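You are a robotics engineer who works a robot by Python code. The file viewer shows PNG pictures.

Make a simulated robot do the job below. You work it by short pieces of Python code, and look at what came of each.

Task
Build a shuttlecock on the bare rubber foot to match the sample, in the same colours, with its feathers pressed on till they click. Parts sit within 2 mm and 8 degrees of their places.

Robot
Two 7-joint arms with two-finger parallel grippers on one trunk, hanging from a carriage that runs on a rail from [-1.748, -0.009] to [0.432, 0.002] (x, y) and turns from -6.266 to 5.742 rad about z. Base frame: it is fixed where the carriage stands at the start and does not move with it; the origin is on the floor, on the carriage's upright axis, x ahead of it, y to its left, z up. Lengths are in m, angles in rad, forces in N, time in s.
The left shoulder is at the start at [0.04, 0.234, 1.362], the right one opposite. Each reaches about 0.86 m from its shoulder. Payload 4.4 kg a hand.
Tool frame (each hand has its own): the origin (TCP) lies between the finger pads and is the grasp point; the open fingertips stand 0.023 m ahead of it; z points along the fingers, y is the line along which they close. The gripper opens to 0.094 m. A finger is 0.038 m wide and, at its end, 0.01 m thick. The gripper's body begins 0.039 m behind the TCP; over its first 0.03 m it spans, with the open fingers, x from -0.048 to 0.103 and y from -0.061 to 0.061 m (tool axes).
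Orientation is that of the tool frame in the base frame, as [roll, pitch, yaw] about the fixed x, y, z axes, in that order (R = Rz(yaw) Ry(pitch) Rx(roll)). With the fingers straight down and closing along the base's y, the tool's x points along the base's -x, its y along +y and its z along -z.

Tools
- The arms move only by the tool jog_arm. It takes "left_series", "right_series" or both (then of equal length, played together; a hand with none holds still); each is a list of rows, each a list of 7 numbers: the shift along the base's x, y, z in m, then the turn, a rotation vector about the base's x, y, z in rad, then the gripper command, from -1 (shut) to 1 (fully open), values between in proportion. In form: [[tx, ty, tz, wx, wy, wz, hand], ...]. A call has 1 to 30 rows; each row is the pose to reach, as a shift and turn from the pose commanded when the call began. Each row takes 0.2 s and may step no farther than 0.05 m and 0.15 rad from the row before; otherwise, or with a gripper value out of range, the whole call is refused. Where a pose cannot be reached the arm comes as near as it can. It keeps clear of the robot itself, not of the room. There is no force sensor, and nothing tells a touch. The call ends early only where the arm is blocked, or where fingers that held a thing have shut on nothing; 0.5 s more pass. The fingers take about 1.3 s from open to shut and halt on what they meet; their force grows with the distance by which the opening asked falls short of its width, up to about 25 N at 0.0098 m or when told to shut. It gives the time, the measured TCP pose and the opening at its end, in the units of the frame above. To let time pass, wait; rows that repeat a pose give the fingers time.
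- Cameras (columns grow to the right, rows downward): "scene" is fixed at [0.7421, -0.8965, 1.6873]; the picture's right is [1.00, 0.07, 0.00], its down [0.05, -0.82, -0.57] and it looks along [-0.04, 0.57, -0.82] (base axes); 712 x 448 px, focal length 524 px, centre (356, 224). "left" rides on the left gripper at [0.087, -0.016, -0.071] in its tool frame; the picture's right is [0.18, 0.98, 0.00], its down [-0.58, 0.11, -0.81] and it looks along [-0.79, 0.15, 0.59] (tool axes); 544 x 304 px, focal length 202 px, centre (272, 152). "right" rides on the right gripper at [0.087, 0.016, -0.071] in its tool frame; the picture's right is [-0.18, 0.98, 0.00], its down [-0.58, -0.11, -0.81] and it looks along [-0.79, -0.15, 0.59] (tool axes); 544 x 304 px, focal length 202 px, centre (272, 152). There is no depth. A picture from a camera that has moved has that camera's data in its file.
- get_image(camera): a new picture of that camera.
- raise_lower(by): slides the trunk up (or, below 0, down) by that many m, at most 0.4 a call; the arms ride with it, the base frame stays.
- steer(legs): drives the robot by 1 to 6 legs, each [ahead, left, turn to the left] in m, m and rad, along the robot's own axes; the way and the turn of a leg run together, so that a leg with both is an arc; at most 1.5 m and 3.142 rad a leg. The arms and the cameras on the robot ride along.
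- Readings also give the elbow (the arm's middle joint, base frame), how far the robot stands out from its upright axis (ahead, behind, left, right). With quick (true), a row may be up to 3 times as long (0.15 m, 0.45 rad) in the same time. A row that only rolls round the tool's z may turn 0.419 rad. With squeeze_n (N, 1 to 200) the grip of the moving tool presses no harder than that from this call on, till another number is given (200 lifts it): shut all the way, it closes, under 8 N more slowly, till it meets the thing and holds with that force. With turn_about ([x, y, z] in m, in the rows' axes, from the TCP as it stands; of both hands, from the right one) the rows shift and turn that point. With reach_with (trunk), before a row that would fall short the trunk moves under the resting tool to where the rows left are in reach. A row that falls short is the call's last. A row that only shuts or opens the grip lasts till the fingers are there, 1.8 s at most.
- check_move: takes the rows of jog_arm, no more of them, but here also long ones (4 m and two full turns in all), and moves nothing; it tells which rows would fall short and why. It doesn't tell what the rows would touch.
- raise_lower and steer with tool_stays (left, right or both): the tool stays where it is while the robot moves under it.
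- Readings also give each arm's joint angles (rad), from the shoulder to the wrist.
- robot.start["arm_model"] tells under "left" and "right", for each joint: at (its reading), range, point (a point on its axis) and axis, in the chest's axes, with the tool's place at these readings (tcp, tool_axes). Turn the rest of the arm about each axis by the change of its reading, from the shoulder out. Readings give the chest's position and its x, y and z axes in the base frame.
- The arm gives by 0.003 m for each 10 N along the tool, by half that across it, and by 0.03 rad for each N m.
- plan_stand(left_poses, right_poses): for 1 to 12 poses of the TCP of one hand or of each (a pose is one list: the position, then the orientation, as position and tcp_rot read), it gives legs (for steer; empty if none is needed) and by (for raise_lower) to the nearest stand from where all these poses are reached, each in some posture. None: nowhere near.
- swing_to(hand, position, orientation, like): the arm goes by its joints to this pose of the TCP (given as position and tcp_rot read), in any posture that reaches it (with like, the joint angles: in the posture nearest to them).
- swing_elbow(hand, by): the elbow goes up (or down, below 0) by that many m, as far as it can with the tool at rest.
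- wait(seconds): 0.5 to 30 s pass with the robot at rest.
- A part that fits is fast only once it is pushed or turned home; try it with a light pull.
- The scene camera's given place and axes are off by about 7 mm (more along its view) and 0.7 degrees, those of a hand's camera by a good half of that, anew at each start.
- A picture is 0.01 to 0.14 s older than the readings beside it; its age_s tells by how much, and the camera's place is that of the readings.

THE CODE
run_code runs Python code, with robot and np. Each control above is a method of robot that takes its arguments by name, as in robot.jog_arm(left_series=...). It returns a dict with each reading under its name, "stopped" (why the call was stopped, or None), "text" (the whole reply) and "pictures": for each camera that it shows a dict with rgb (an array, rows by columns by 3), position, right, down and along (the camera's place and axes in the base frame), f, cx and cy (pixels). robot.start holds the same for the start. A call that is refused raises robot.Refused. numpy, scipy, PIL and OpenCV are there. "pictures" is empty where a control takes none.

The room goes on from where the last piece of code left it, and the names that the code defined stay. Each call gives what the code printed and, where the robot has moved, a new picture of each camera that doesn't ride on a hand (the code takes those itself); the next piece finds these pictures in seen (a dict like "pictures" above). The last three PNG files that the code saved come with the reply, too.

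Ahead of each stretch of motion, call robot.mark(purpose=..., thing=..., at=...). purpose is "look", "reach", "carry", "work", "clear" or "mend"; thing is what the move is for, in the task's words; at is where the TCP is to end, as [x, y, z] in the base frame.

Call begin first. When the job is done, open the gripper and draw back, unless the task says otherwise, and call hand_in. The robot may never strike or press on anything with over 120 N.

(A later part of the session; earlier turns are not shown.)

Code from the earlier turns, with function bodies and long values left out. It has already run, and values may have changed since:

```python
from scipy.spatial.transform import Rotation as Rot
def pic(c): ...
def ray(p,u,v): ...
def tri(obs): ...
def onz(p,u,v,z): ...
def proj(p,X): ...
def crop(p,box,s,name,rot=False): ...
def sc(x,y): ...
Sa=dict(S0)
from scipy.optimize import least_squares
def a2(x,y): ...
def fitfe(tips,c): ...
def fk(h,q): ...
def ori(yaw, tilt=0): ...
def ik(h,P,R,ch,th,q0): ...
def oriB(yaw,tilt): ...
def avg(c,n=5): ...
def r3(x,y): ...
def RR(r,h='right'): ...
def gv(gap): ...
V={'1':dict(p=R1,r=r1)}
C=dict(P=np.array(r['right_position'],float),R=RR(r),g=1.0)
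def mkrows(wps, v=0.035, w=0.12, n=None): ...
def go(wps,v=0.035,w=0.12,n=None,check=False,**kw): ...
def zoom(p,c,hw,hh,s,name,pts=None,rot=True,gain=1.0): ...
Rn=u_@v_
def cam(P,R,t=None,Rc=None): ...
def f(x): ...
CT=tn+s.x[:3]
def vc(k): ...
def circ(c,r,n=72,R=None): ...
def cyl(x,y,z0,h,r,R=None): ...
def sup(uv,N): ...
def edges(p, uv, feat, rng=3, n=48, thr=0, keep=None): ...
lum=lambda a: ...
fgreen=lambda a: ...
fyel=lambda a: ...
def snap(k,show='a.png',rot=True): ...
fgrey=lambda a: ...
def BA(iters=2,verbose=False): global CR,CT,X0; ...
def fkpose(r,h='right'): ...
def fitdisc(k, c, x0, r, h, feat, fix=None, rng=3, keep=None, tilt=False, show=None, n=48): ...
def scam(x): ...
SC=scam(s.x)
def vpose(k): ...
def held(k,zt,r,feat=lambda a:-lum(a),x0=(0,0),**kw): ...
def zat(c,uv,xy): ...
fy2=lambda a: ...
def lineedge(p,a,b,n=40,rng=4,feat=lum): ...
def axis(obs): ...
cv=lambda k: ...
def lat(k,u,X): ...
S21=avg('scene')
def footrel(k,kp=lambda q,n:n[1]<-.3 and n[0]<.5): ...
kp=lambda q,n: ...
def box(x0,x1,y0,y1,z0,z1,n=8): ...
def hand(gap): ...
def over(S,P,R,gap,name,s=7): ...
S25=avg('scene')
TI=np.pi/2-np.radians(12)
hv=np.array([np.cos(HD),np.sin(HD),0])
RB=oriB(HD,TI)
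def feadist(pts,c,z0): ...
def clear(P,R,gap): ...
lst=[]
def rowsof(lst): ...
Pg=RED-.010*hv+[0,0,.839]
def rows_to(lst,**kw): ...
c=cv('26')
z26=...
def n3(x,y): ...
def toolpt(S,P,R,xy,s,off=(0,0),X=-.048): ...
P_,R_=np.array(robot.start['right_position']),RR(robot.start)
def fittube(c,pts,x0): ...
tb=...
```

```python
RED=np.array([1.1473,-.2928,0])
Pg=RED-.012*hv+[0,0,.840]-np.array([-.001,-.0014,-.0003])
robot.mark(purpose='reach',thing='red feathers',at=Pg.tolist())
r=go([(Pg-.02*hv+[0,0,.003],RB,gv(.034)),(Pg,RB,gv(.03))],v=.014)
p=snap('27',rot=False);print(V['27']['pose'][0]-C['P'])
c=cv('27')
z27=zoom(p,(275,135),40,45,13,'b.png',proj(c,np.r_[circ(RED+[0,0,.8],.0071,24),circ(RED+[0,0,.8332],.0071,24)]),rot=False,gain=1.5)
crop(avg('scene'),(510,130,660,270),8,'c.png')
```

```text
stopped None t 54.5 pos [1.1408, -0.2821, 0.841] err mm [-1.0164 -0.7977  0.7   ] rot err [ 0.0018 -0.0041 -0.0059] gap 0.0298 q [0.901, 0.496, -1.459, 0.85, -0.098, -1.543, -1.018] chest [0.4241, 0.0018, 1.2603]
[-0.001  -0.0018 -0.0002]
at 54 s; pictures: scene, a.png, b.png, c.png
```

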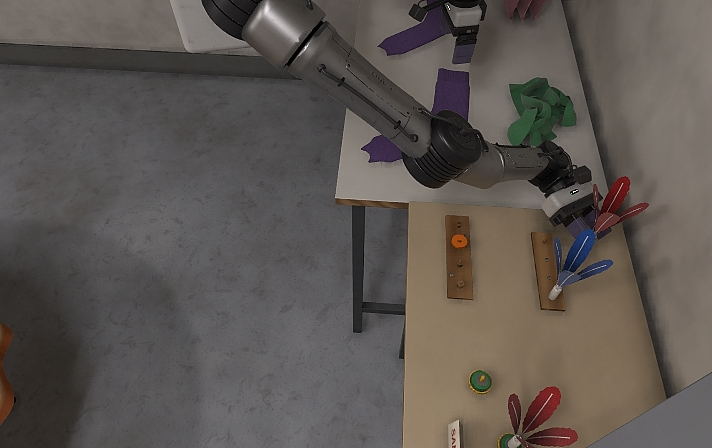

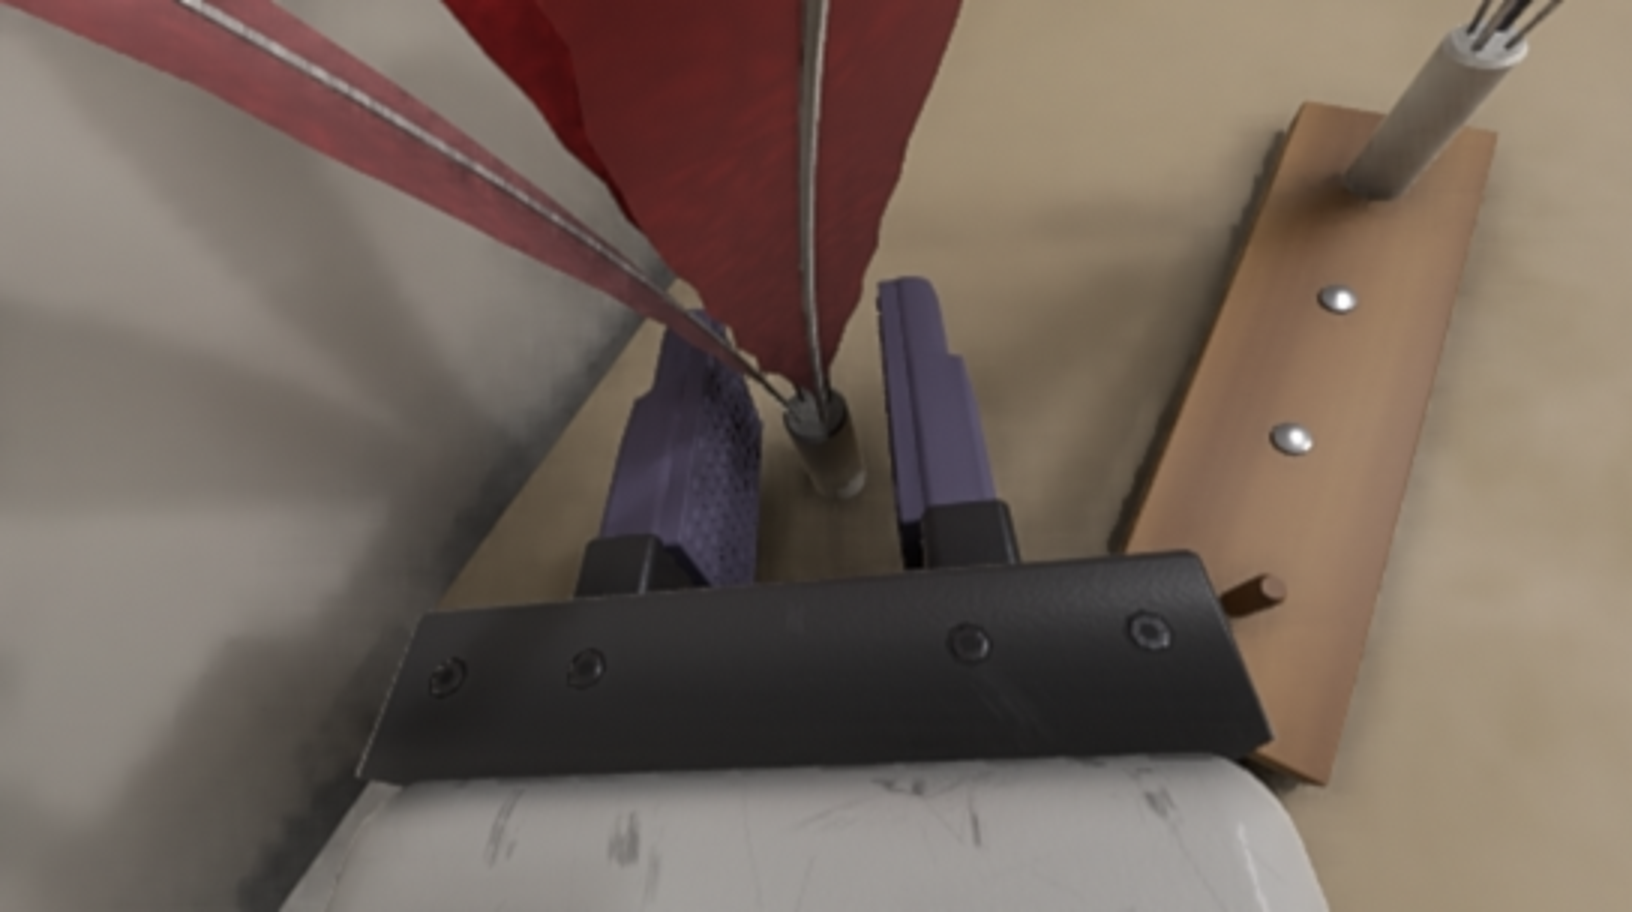

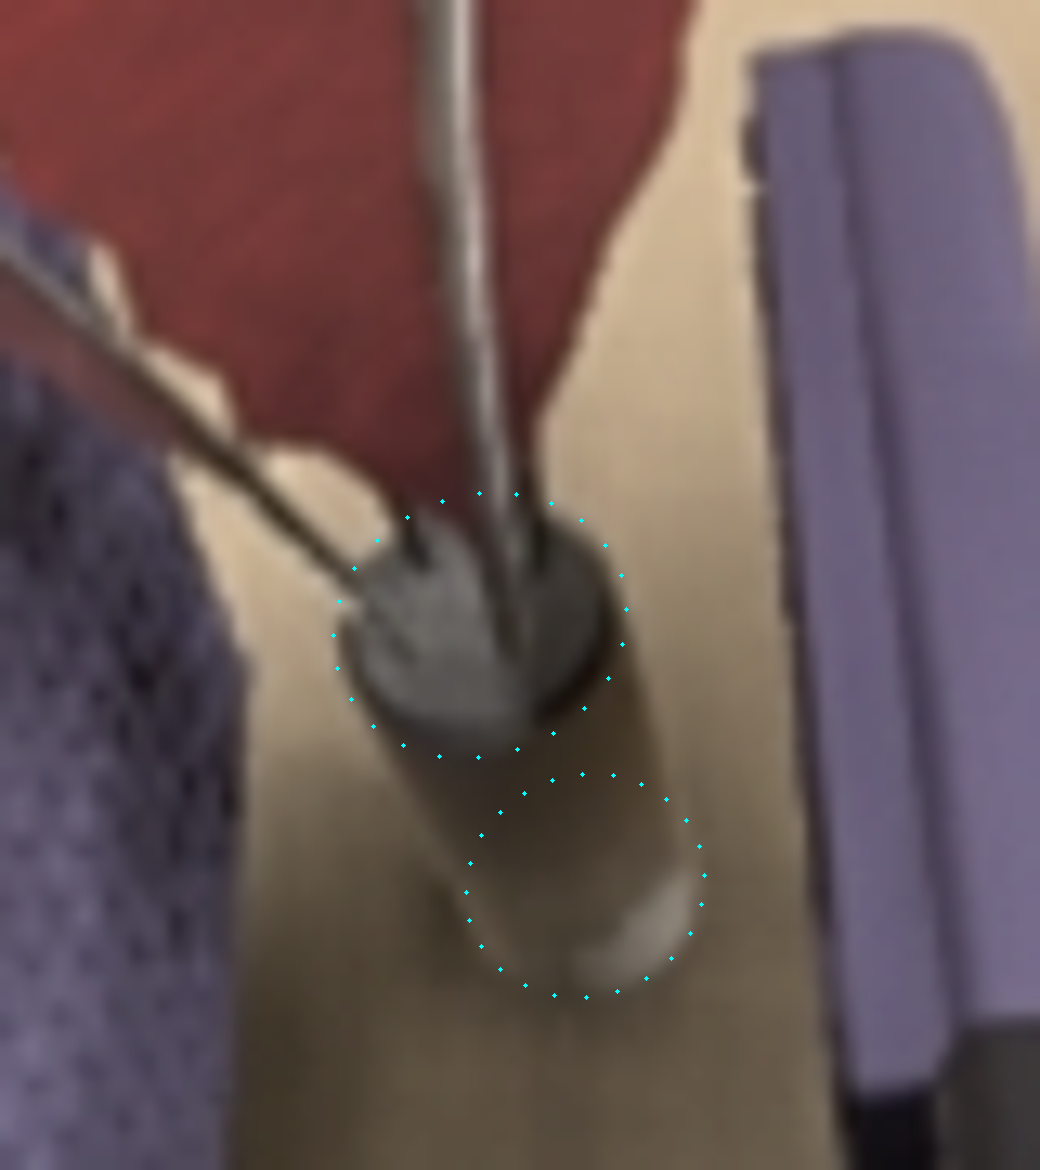

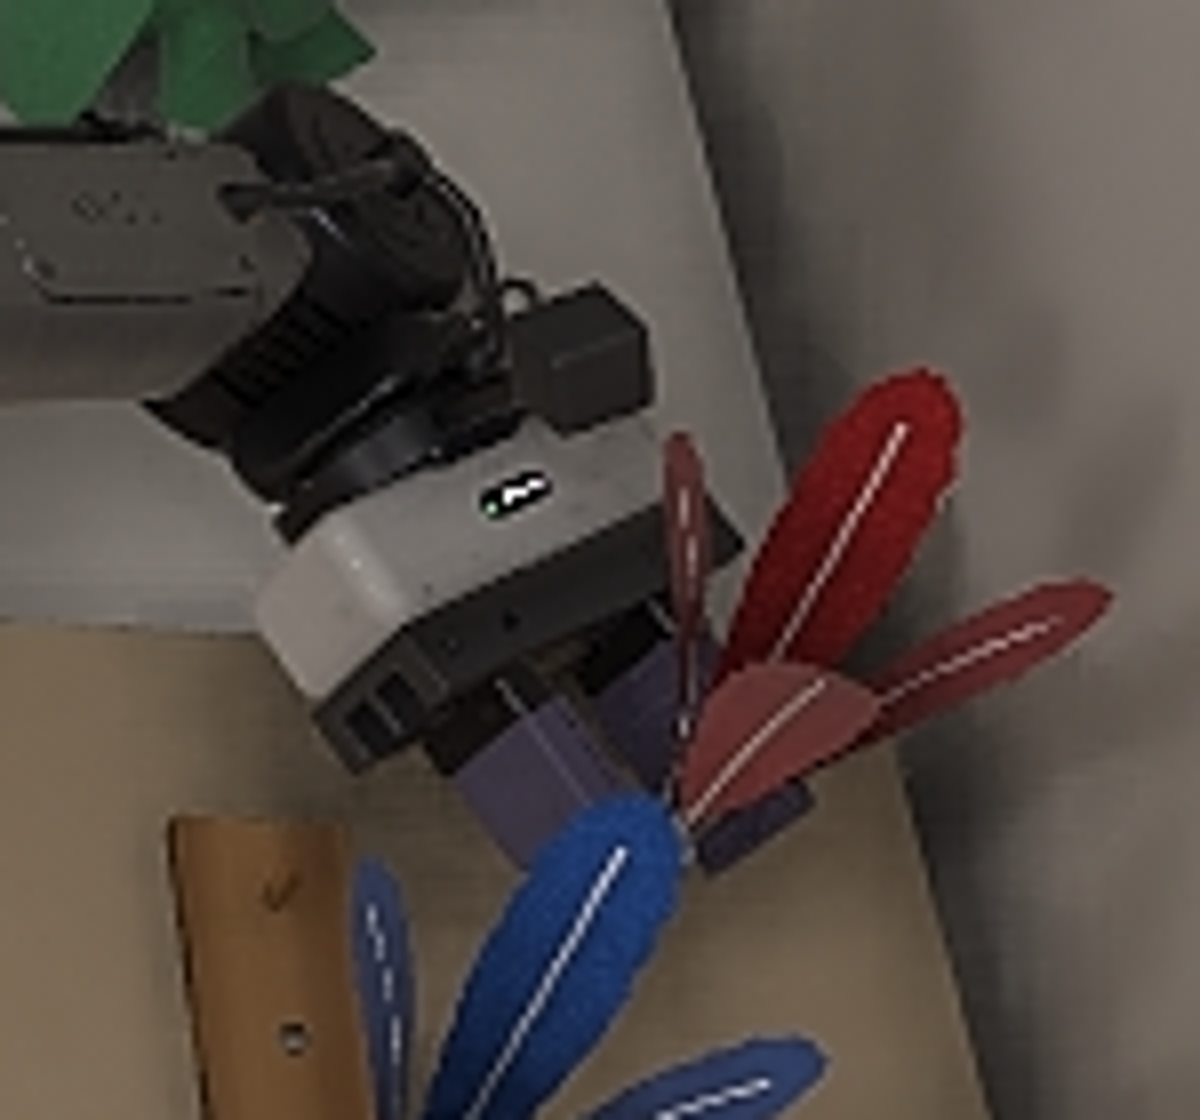

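```python
r=rows_to([(C['P'],RB,gv(.017)),(C['P'],RB,-1.)],squeeze_n=200)
p=snap('28',rot=False);print(V['28']['pose'][0]-C['P'])
c=cv('28')
z28=zoom(p,(275,135),40,45,13,'b.png',proj(c,np.r_[circ(RED+[0,0,.8],.0071,24),circ(RED+[0,0,.8332],.0071,24)]),rot=False,gain=2)
crop(avg('scene'),(510,130,660,270),8,'c.png')
```

```text
stopped None t 55.2 pos [1.1406, -0.2824, 0.8411] err mm [-1.2164 -1.0977  0.8   ] rot err [ 0.0028 -0.0038  0.0061] gap 0.0171 q [0.899, 0.503, -1.461, 0.862, -0.101, -1.541, -1.018] [0.8202, -0.295, 1.0505] [0.4242, 0.0018, 1.2603]
[-0.0015 -0.0019 -0.0003]
at 55 s; pictures: scene, a.png, b.png, c.png
```

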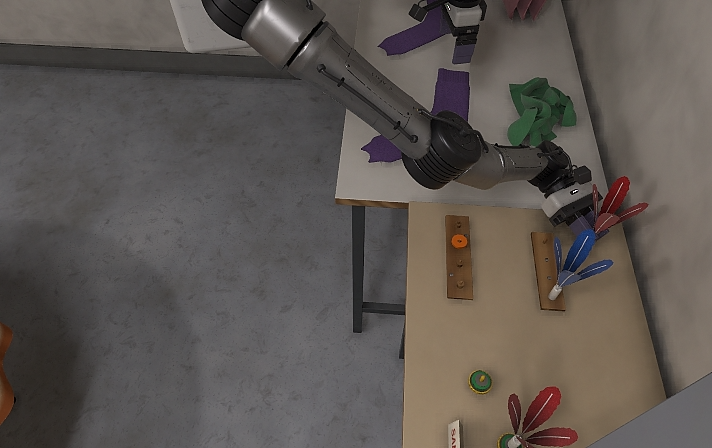

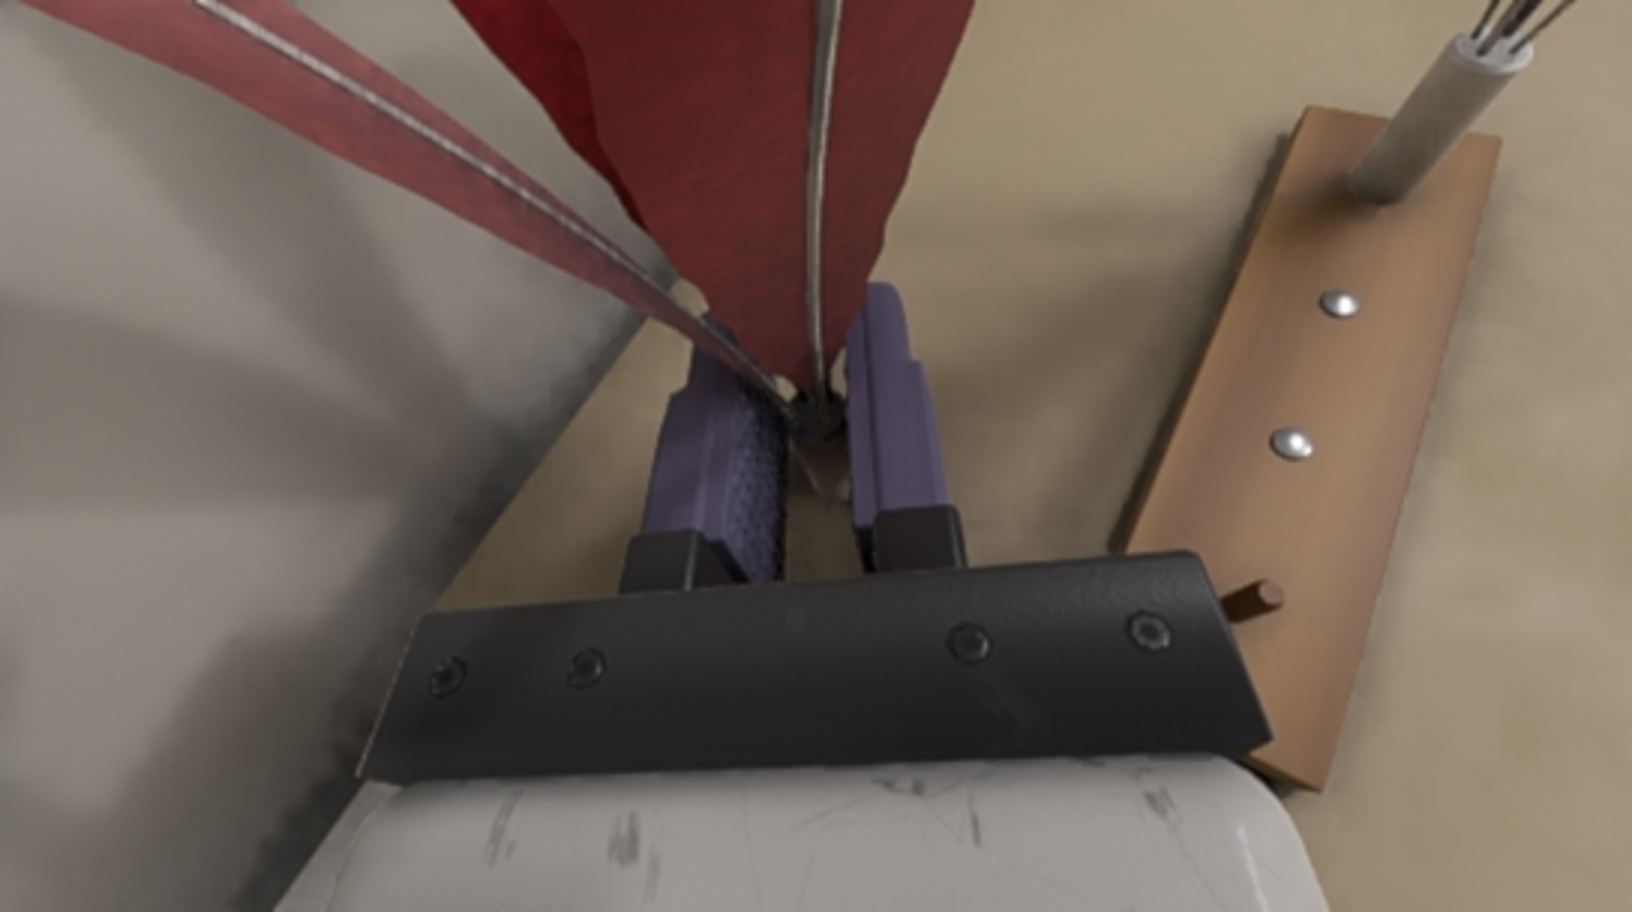

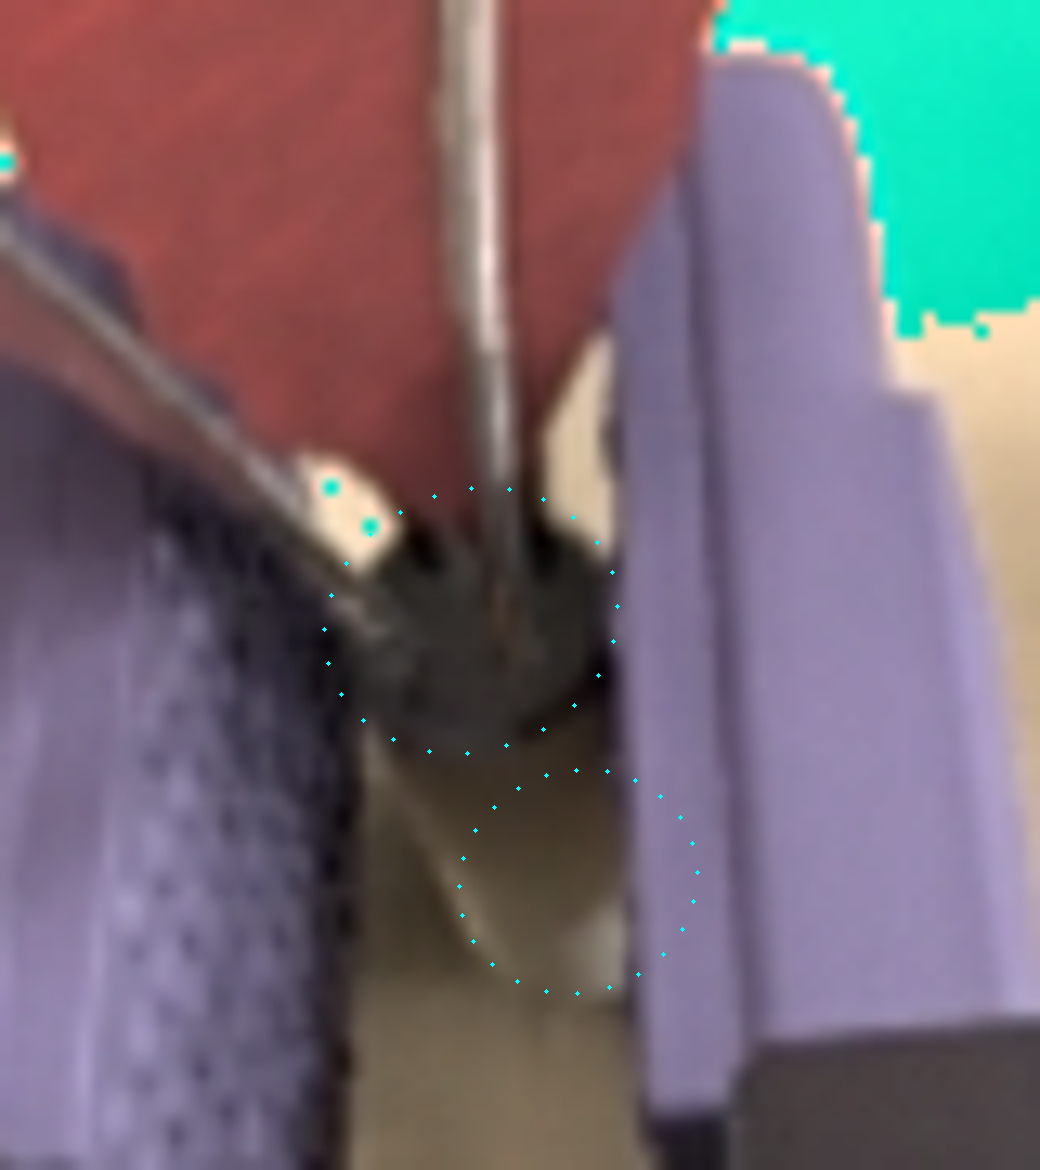

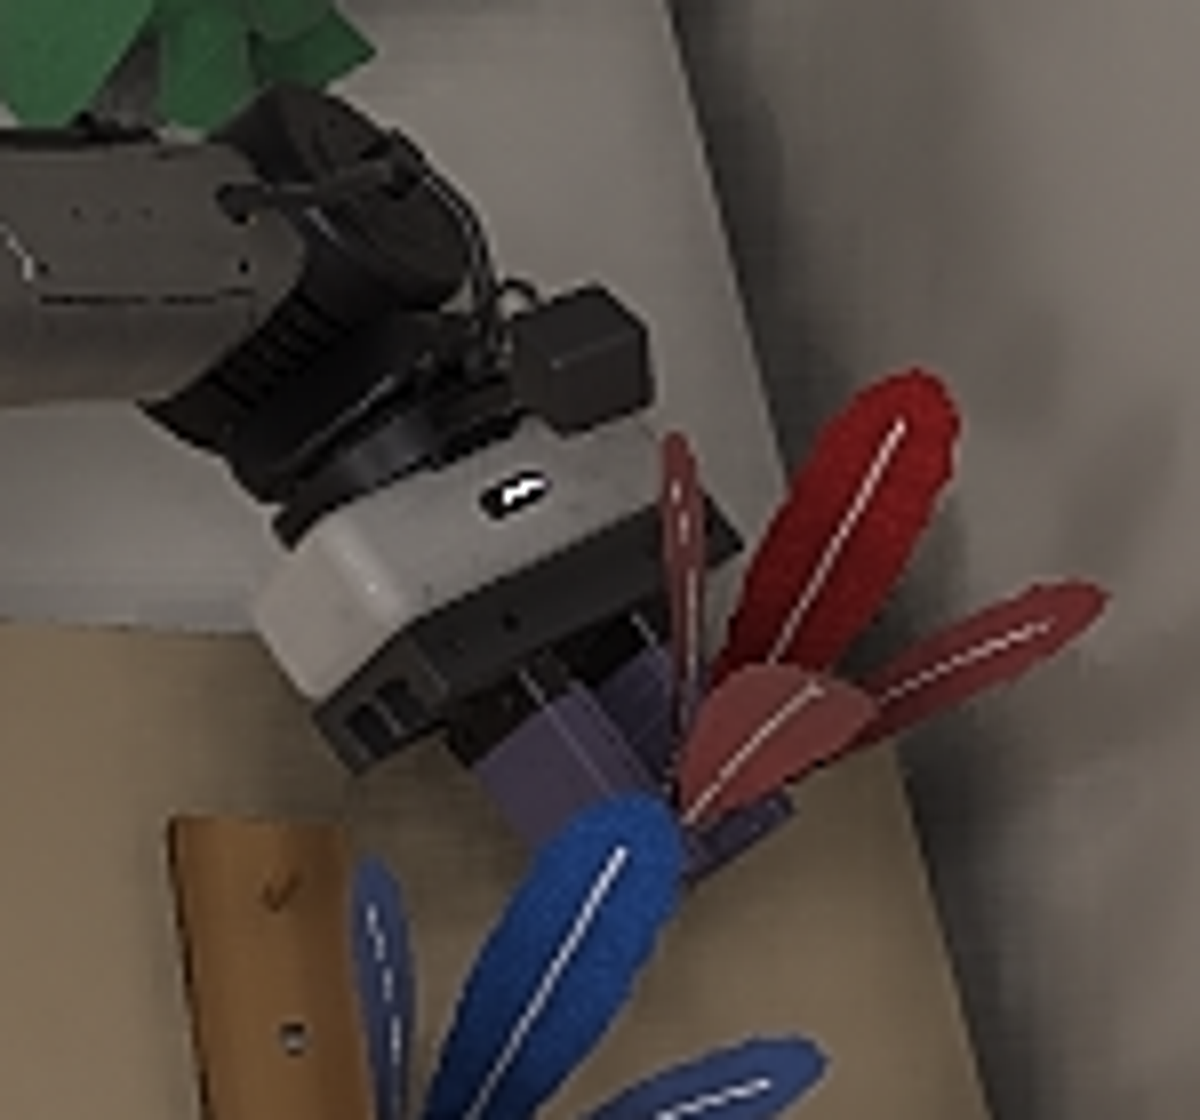

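```python
rr=robot.get_image(camera='right');print(rr['text'])
if 'right_finger_gap' in rr: C['r']=rr
p=snap('29',rot=False)
c=cv('29');T0=cam([0,0,0],np.eye(3))
z29=zoom(p,(275,135),40,55,12,'b.png',[proj(T0,[x,y,z]) for x,y in((.0186,.0085),(-.0186,-.0085),(.0186,-.0085)) for z in np.linspace(-.03,.023,14)],rot=False,gain=1.9)
```

```text
taken
at 55 s; pictures: a.png, b.png
```

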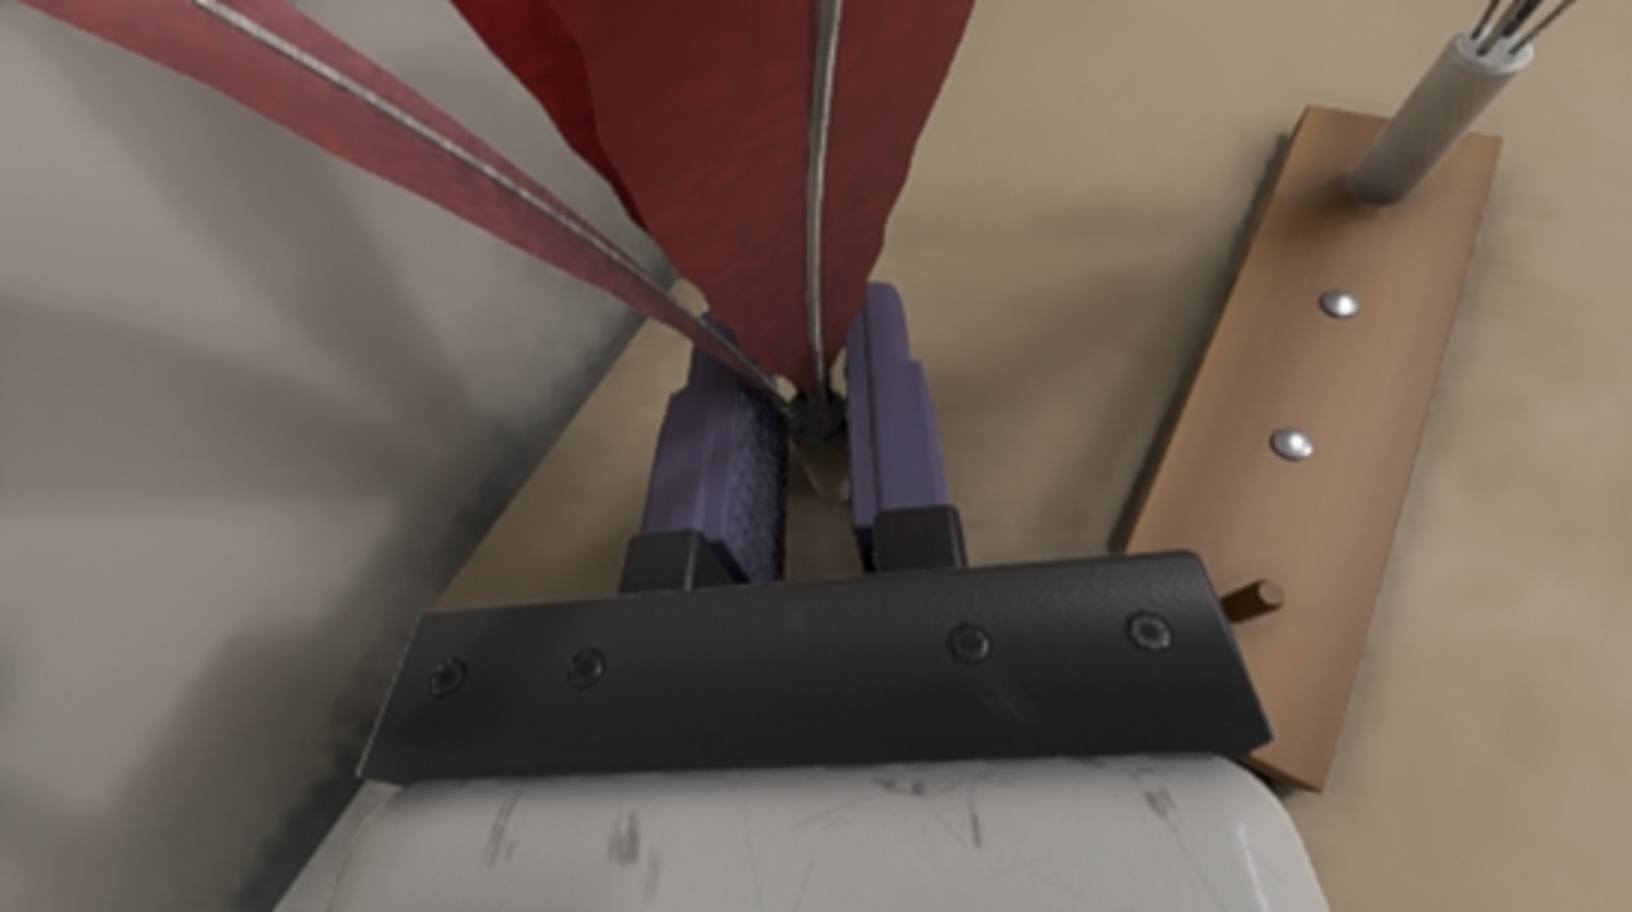

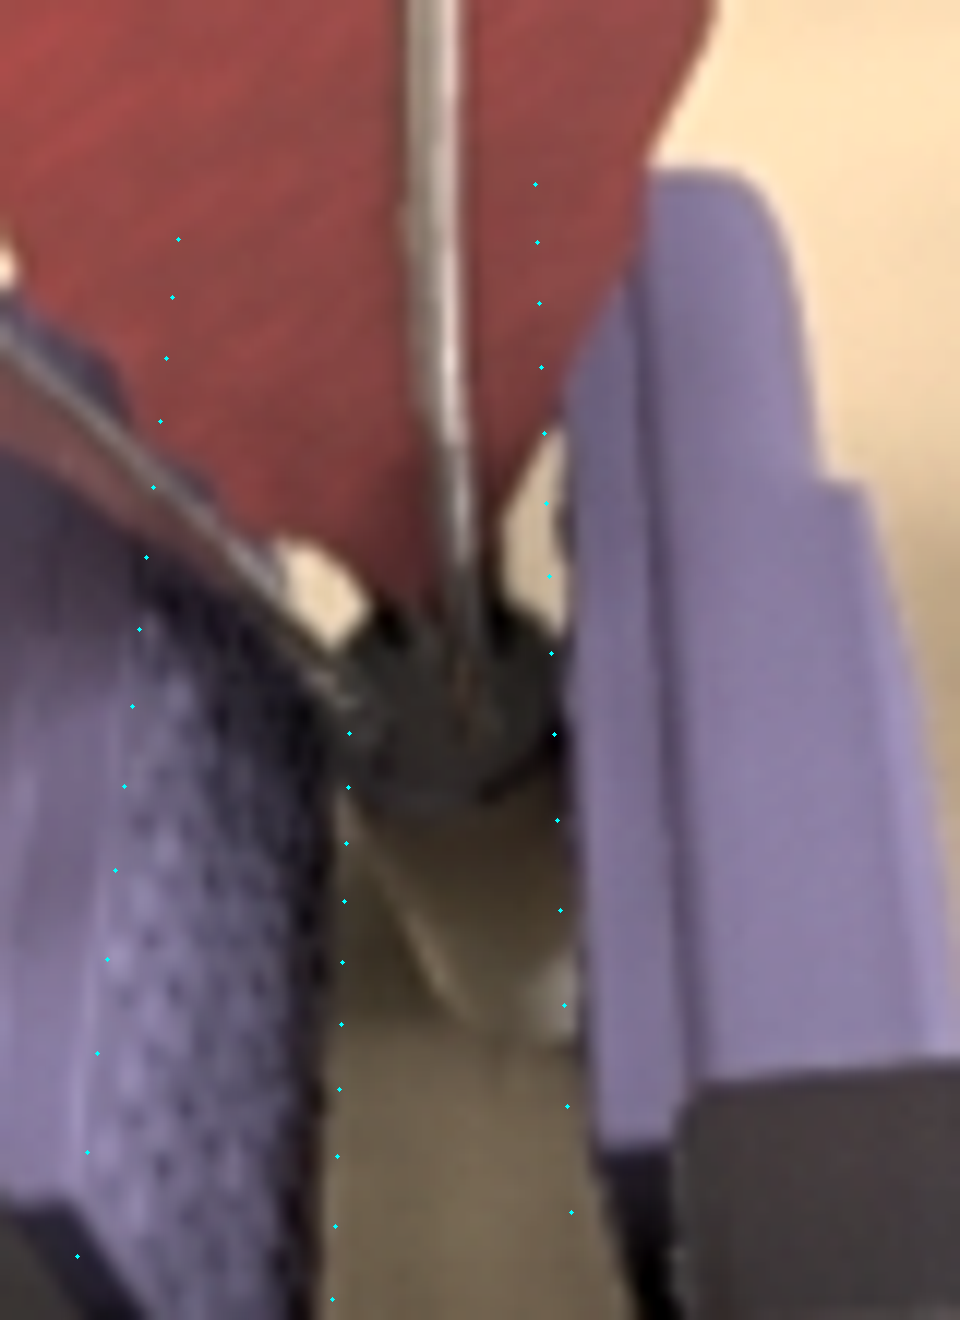

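```python
r=robot.wait(seconds=.5);C['r']=r;print(r['text'])
p=snap('29',rot=False)
z29=zoom(p,(275,135),40,55,12,'b.png',rot=False,gain=1.9)
```

```text
time_s: 55.8
left_position: [0.8656, 0.0879, 0.9899]
left_tcp_rot: [-3.14, -0.001, -2.892]
left_finger_gap: 0.094
left_joint angles: [0.871, 0.133, -1.042, 1.759, 0.892, -2.011, 1.276]
left_elbow: [0.6879, 0.3366, 1.0335]
right_position: [1.1406, -0.2824, 0.8411]
right_tcp_rot: [-3.119, -1.361, -1.016]
right_finger_gap: 0.0171
right_joint angles: [0.899, 0.503, -1.461, 0.862, -0.101, -1.541, -1.018]
right_elbow: [0.8202, -0.295, 1.0505]
trunk travel left (down, up): [-0.398, 0.372]
robot x, y, heading: [0.4246, 0.004, 0.249]
stands out: [0.659, 0.094, 0.325, 0.484]
chest position: [0.4242, 0.0019, 1.2603]
chest axes: [[0.9692, 0.2465, 0.0], [-0.2465, 0.9692, 0.0], [0.0, 0.0, 1.0]]
at 56 s; pictures: scene, a.png, b.png
```

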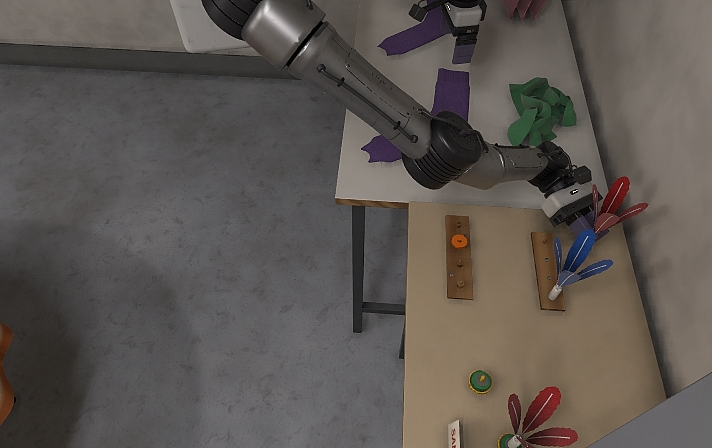

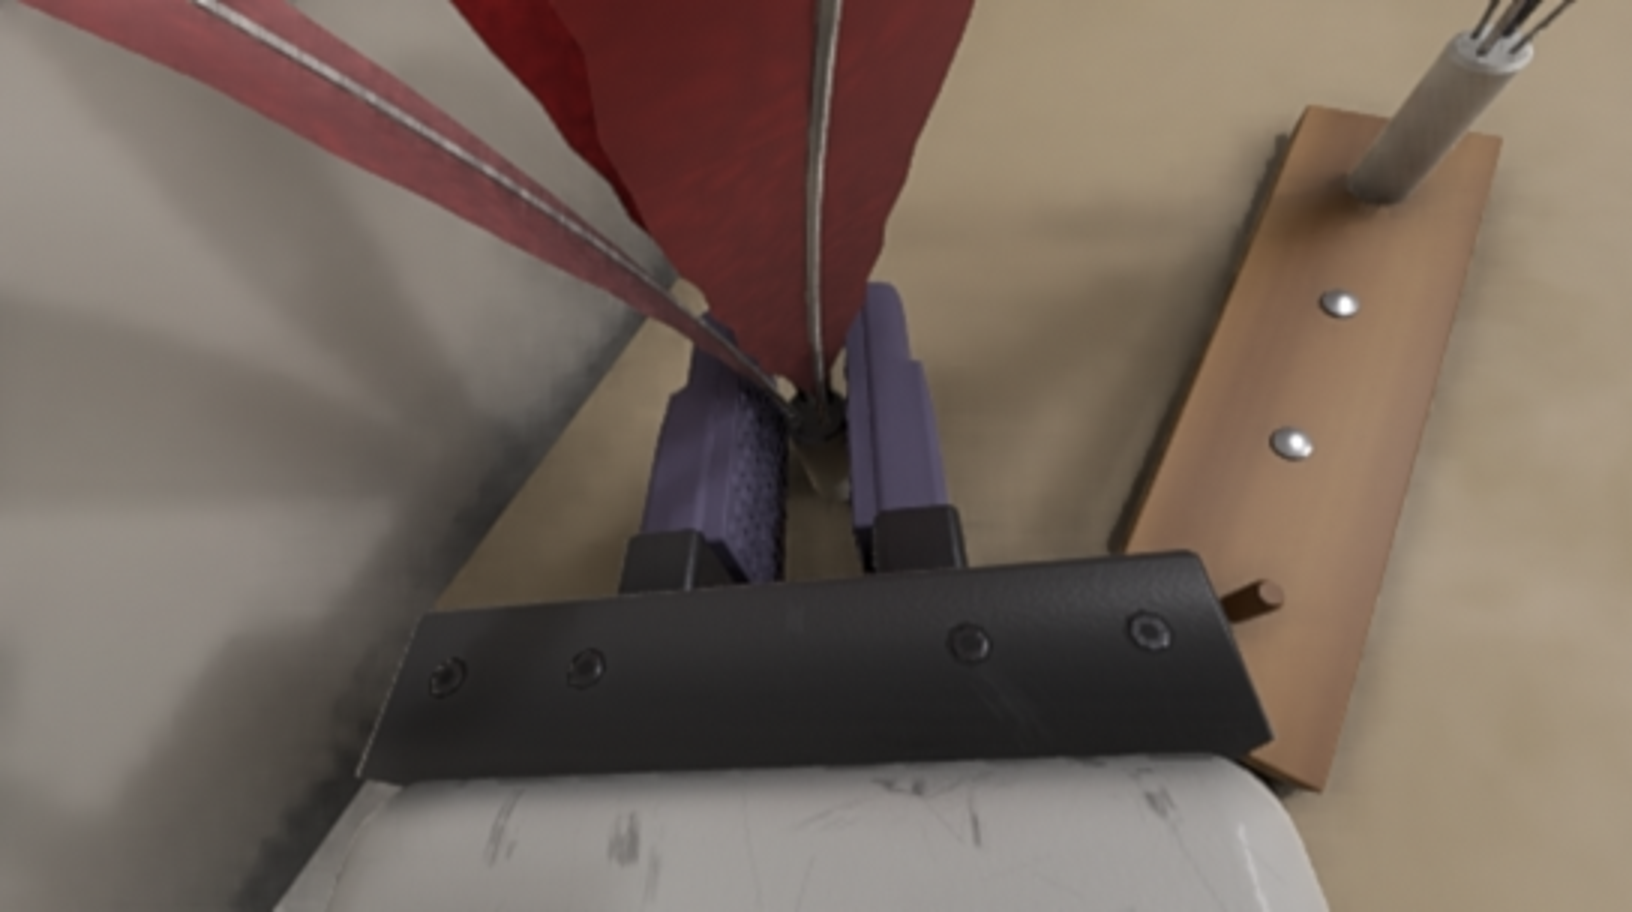

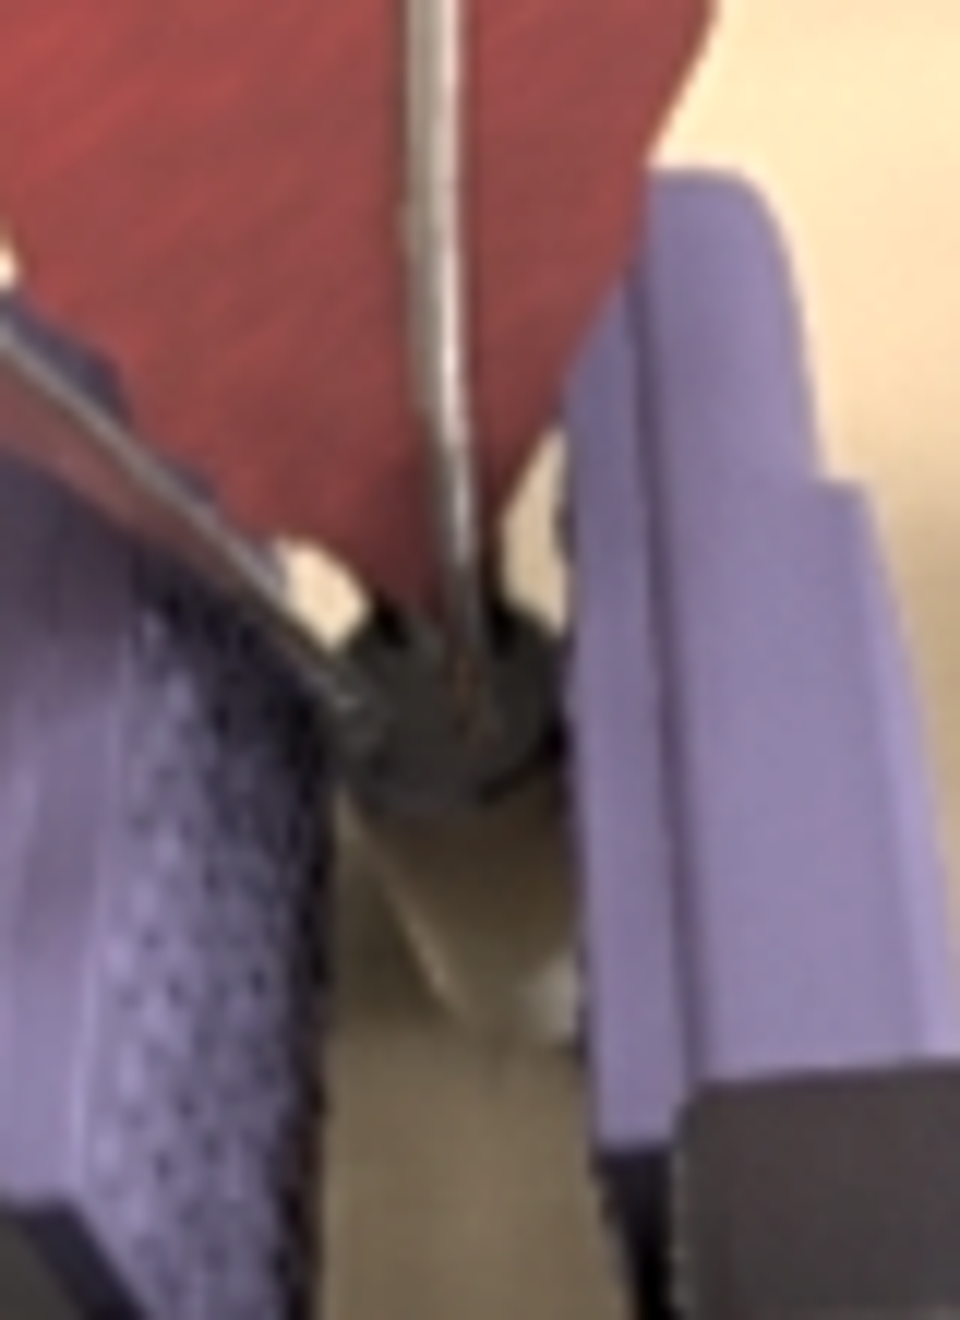

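```python
c=cv('27')
qs=np.array([onz(c,*z27(*u),.8332) for u in[(422,562),(540,565),(515,658),(412,655)]]);m=qs.mean(0);print(m)
print(np.arctan2(*(qs-m)[:,1::-1].T),np.linalg.norm(qs-m,axis=1))
def prof(c,us,cen,ang,z0):
    nn=np.array([-np.sin(ang),np.cos(ang),0]);o=[]
    for u in us:
        a,d=ray(c,*u);X=a+d*((np.r_[cen[:2],0]-a)@nn)/(d@nn);o.append([X[2]-z0,(X[:2]-cen[:2])@[np.cos(ang),np.sin(ang)]])
    return np.array(o)
for ang in(1.1,1.2):
    print(prof(c,[z27(412,655),z27(270,500),z27(100,335),n3(600,245),n3(400,122),n3(190,0)],m,ang,.8).T)
print(prof(cv('19'),[r3(367,384),r3(350,330),r3(300,245),r3(230,140),r3(160,57),r3(120,10)],np.array([1.061,-.4235]),1.15,.806).T)
print(prof(vc('3'),[r3(1325,360),r3(1380,260),r3(1450,175),r3(1530,80),r3(1603,0)],np.array([.9605,-.692]),2.56,.815).T)
for e,h,zt,hd in[(12,.012,.040,-1.0),(18,.016,.0335,-1.15),(20,.017,.0315,-1.15),(20,.018,.0315,-1.15)]:
    R=oriB(hd,np.pi/2-np.radians(e));P=-h*np.array([np.cos(hd),np.sin(hd),0])+[0,0,zt]
    cb=(box(-.013,.013,-.013,.013,-.025,0,9)@Rn.T+CT)@R.T+P
    hh=np.linspace(.1,.175,30);rr_=np.interp(hh,[.1,.15,.175],[.02,.037,.047]);w=np.interp(hh,[.1,.14,.165,.175],[.015,.016,.011,.003])
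    F=np.vstack([np.c_[rr_*np.cos(a)-t*w*np.sin(a),rr_*np.sin(a)+t*w*np.cos(a),hh] for a in(2.75,1.18) for t in np.linspace(-1,1,9)])
    print(e,h,np.linalg.norm(cb[:,None]-F,axis=2).min())
```

```text
[ 1.1479 -0.2933  0.8332]
[-0.3327 -2.053   2.7339  1.1631] [0.0038 0.0039 0.0035 0.0036]
[[0.0328 0.0504 0.0653 0.0933 0.1137 0.1256]
 [0.0036 0.0062 0.009  0.0162 0.0239 0.0289]]
[[0.0334 0.0513 0.0665 0.0946 0.1148 0.1263]
 [0.0036 0.0064 0.0092 0.0162 0.0237 0.0284]]
[[0.0371 0.0606 0.0948 0.1301 0.1524 0.1633]
 [0.0022 0.0029 0.0131 0.0266 0.0397 0.0463]]
[[0.0426 0.0799 0.1091 0.1337 0.1498]
 [0.0078 0.0072 0.021  0.0333 0.0437]]
12 0.012 0.009538850898295936
18 0.016 0.004675273356511895
20 0.017 0.001712950773098182
20 0.018 0.0026949348820660265
at 56 s; pictures: none, as the robot has not moved
```

```python
ps=V['29']['pose'];c=cv('29')
def fitb(c,pts,z,x0,r=.0071):
    def f(x):
        M=proj(c,circ([x[0],x[1],z],r));return [np.array(u)@(np.array(n)/np.linalg.norm(n))-(M@(np.array(n)/np.linalg.norm(n))).max() for u,n in pts]
    s=least_squares(f,x0,x_scale=.001);return np.r_[s.x,z],s.fun
b=fitb(c,[(z28(590,1001),(0,1)),(z28(480,940),(-.92,.4)),(z28(510,978),(-.65,.76))],.8,RED[:2]);print(b)
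t_=fitb(c,[(z28(480,760),(0,1)),(z28(585,527),(.65,-.76)),(z28(378,550),(-.75,-.66))],.8332,RED[:2],.0068);print(t_)
TB=ps[1].T@(b[0]-ps[0]);TAX=ps[1].T@np.array([0,0,1.]);print(TB,TAX,ps[1].T@(t_[0]-ps[0]))
RF=oriB(-1.15,TI)
def tcp_for(xyz,R):return np.array(xyz)-R@TB
wps=[(C['P']+[0,0,.028],RB,-1),(tcp_for([1.06,-.294,.843],RB),RB,-1),(tcp_for([.972,-.335,.844],oriB(-1.05,TI)),oriB(-1.05,TI),-1),(tcp_for([.941,-.42,.844],oriB(-1.1,TI)),oriB(-1.1,TI),-1),(tcp_for([.941,-.53,.842],RF),RF,-1)]
go(wps,check=True)
robot.mark(purpose='carry',thing='red feathers onto the rubber foot',at=tcp_for([.9198,-.5907,.82],RF).tolist())
r=go(wps,v=.028,squeeze_n=15)
p=snap('30',rot=False);print(V['30']['pose'][0]-C['P'])
z30=zoom(p,(275,135),40,55,12,'b.png',rot=False,gain=1.9)
```

```text
(array([ 1.1464, -0.2926,  0.8   ]), array([-0.0144, -0.022 ,  0.0307]))
(array([ 1.1465, -0.2927,  0.8332]), array([0.3027, 0.2421, 0.2235]))
[-0.0368  0.0002  0.0194] [ 0.9782 -0.005  -0.2075] [-0.0043 -0.      0.0125]
15 every row is in reach
stopped None t 59.9 pos [0.936, -0.5214, 0.8805] err mm [-0.5496 -1.7863 -1.5183] rot err [-0.0035 -0.0035 -0.0006] gap 0.017 q [0.325, 1.22, -1.066, 1.669, -0.131, -1.71, -0.876] chest [0.4246, 0.0024, 1.2606]
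[-0.0009 -0.0019 -0.0005]
at 60 s; pictures: scene, a.png, b.png
```

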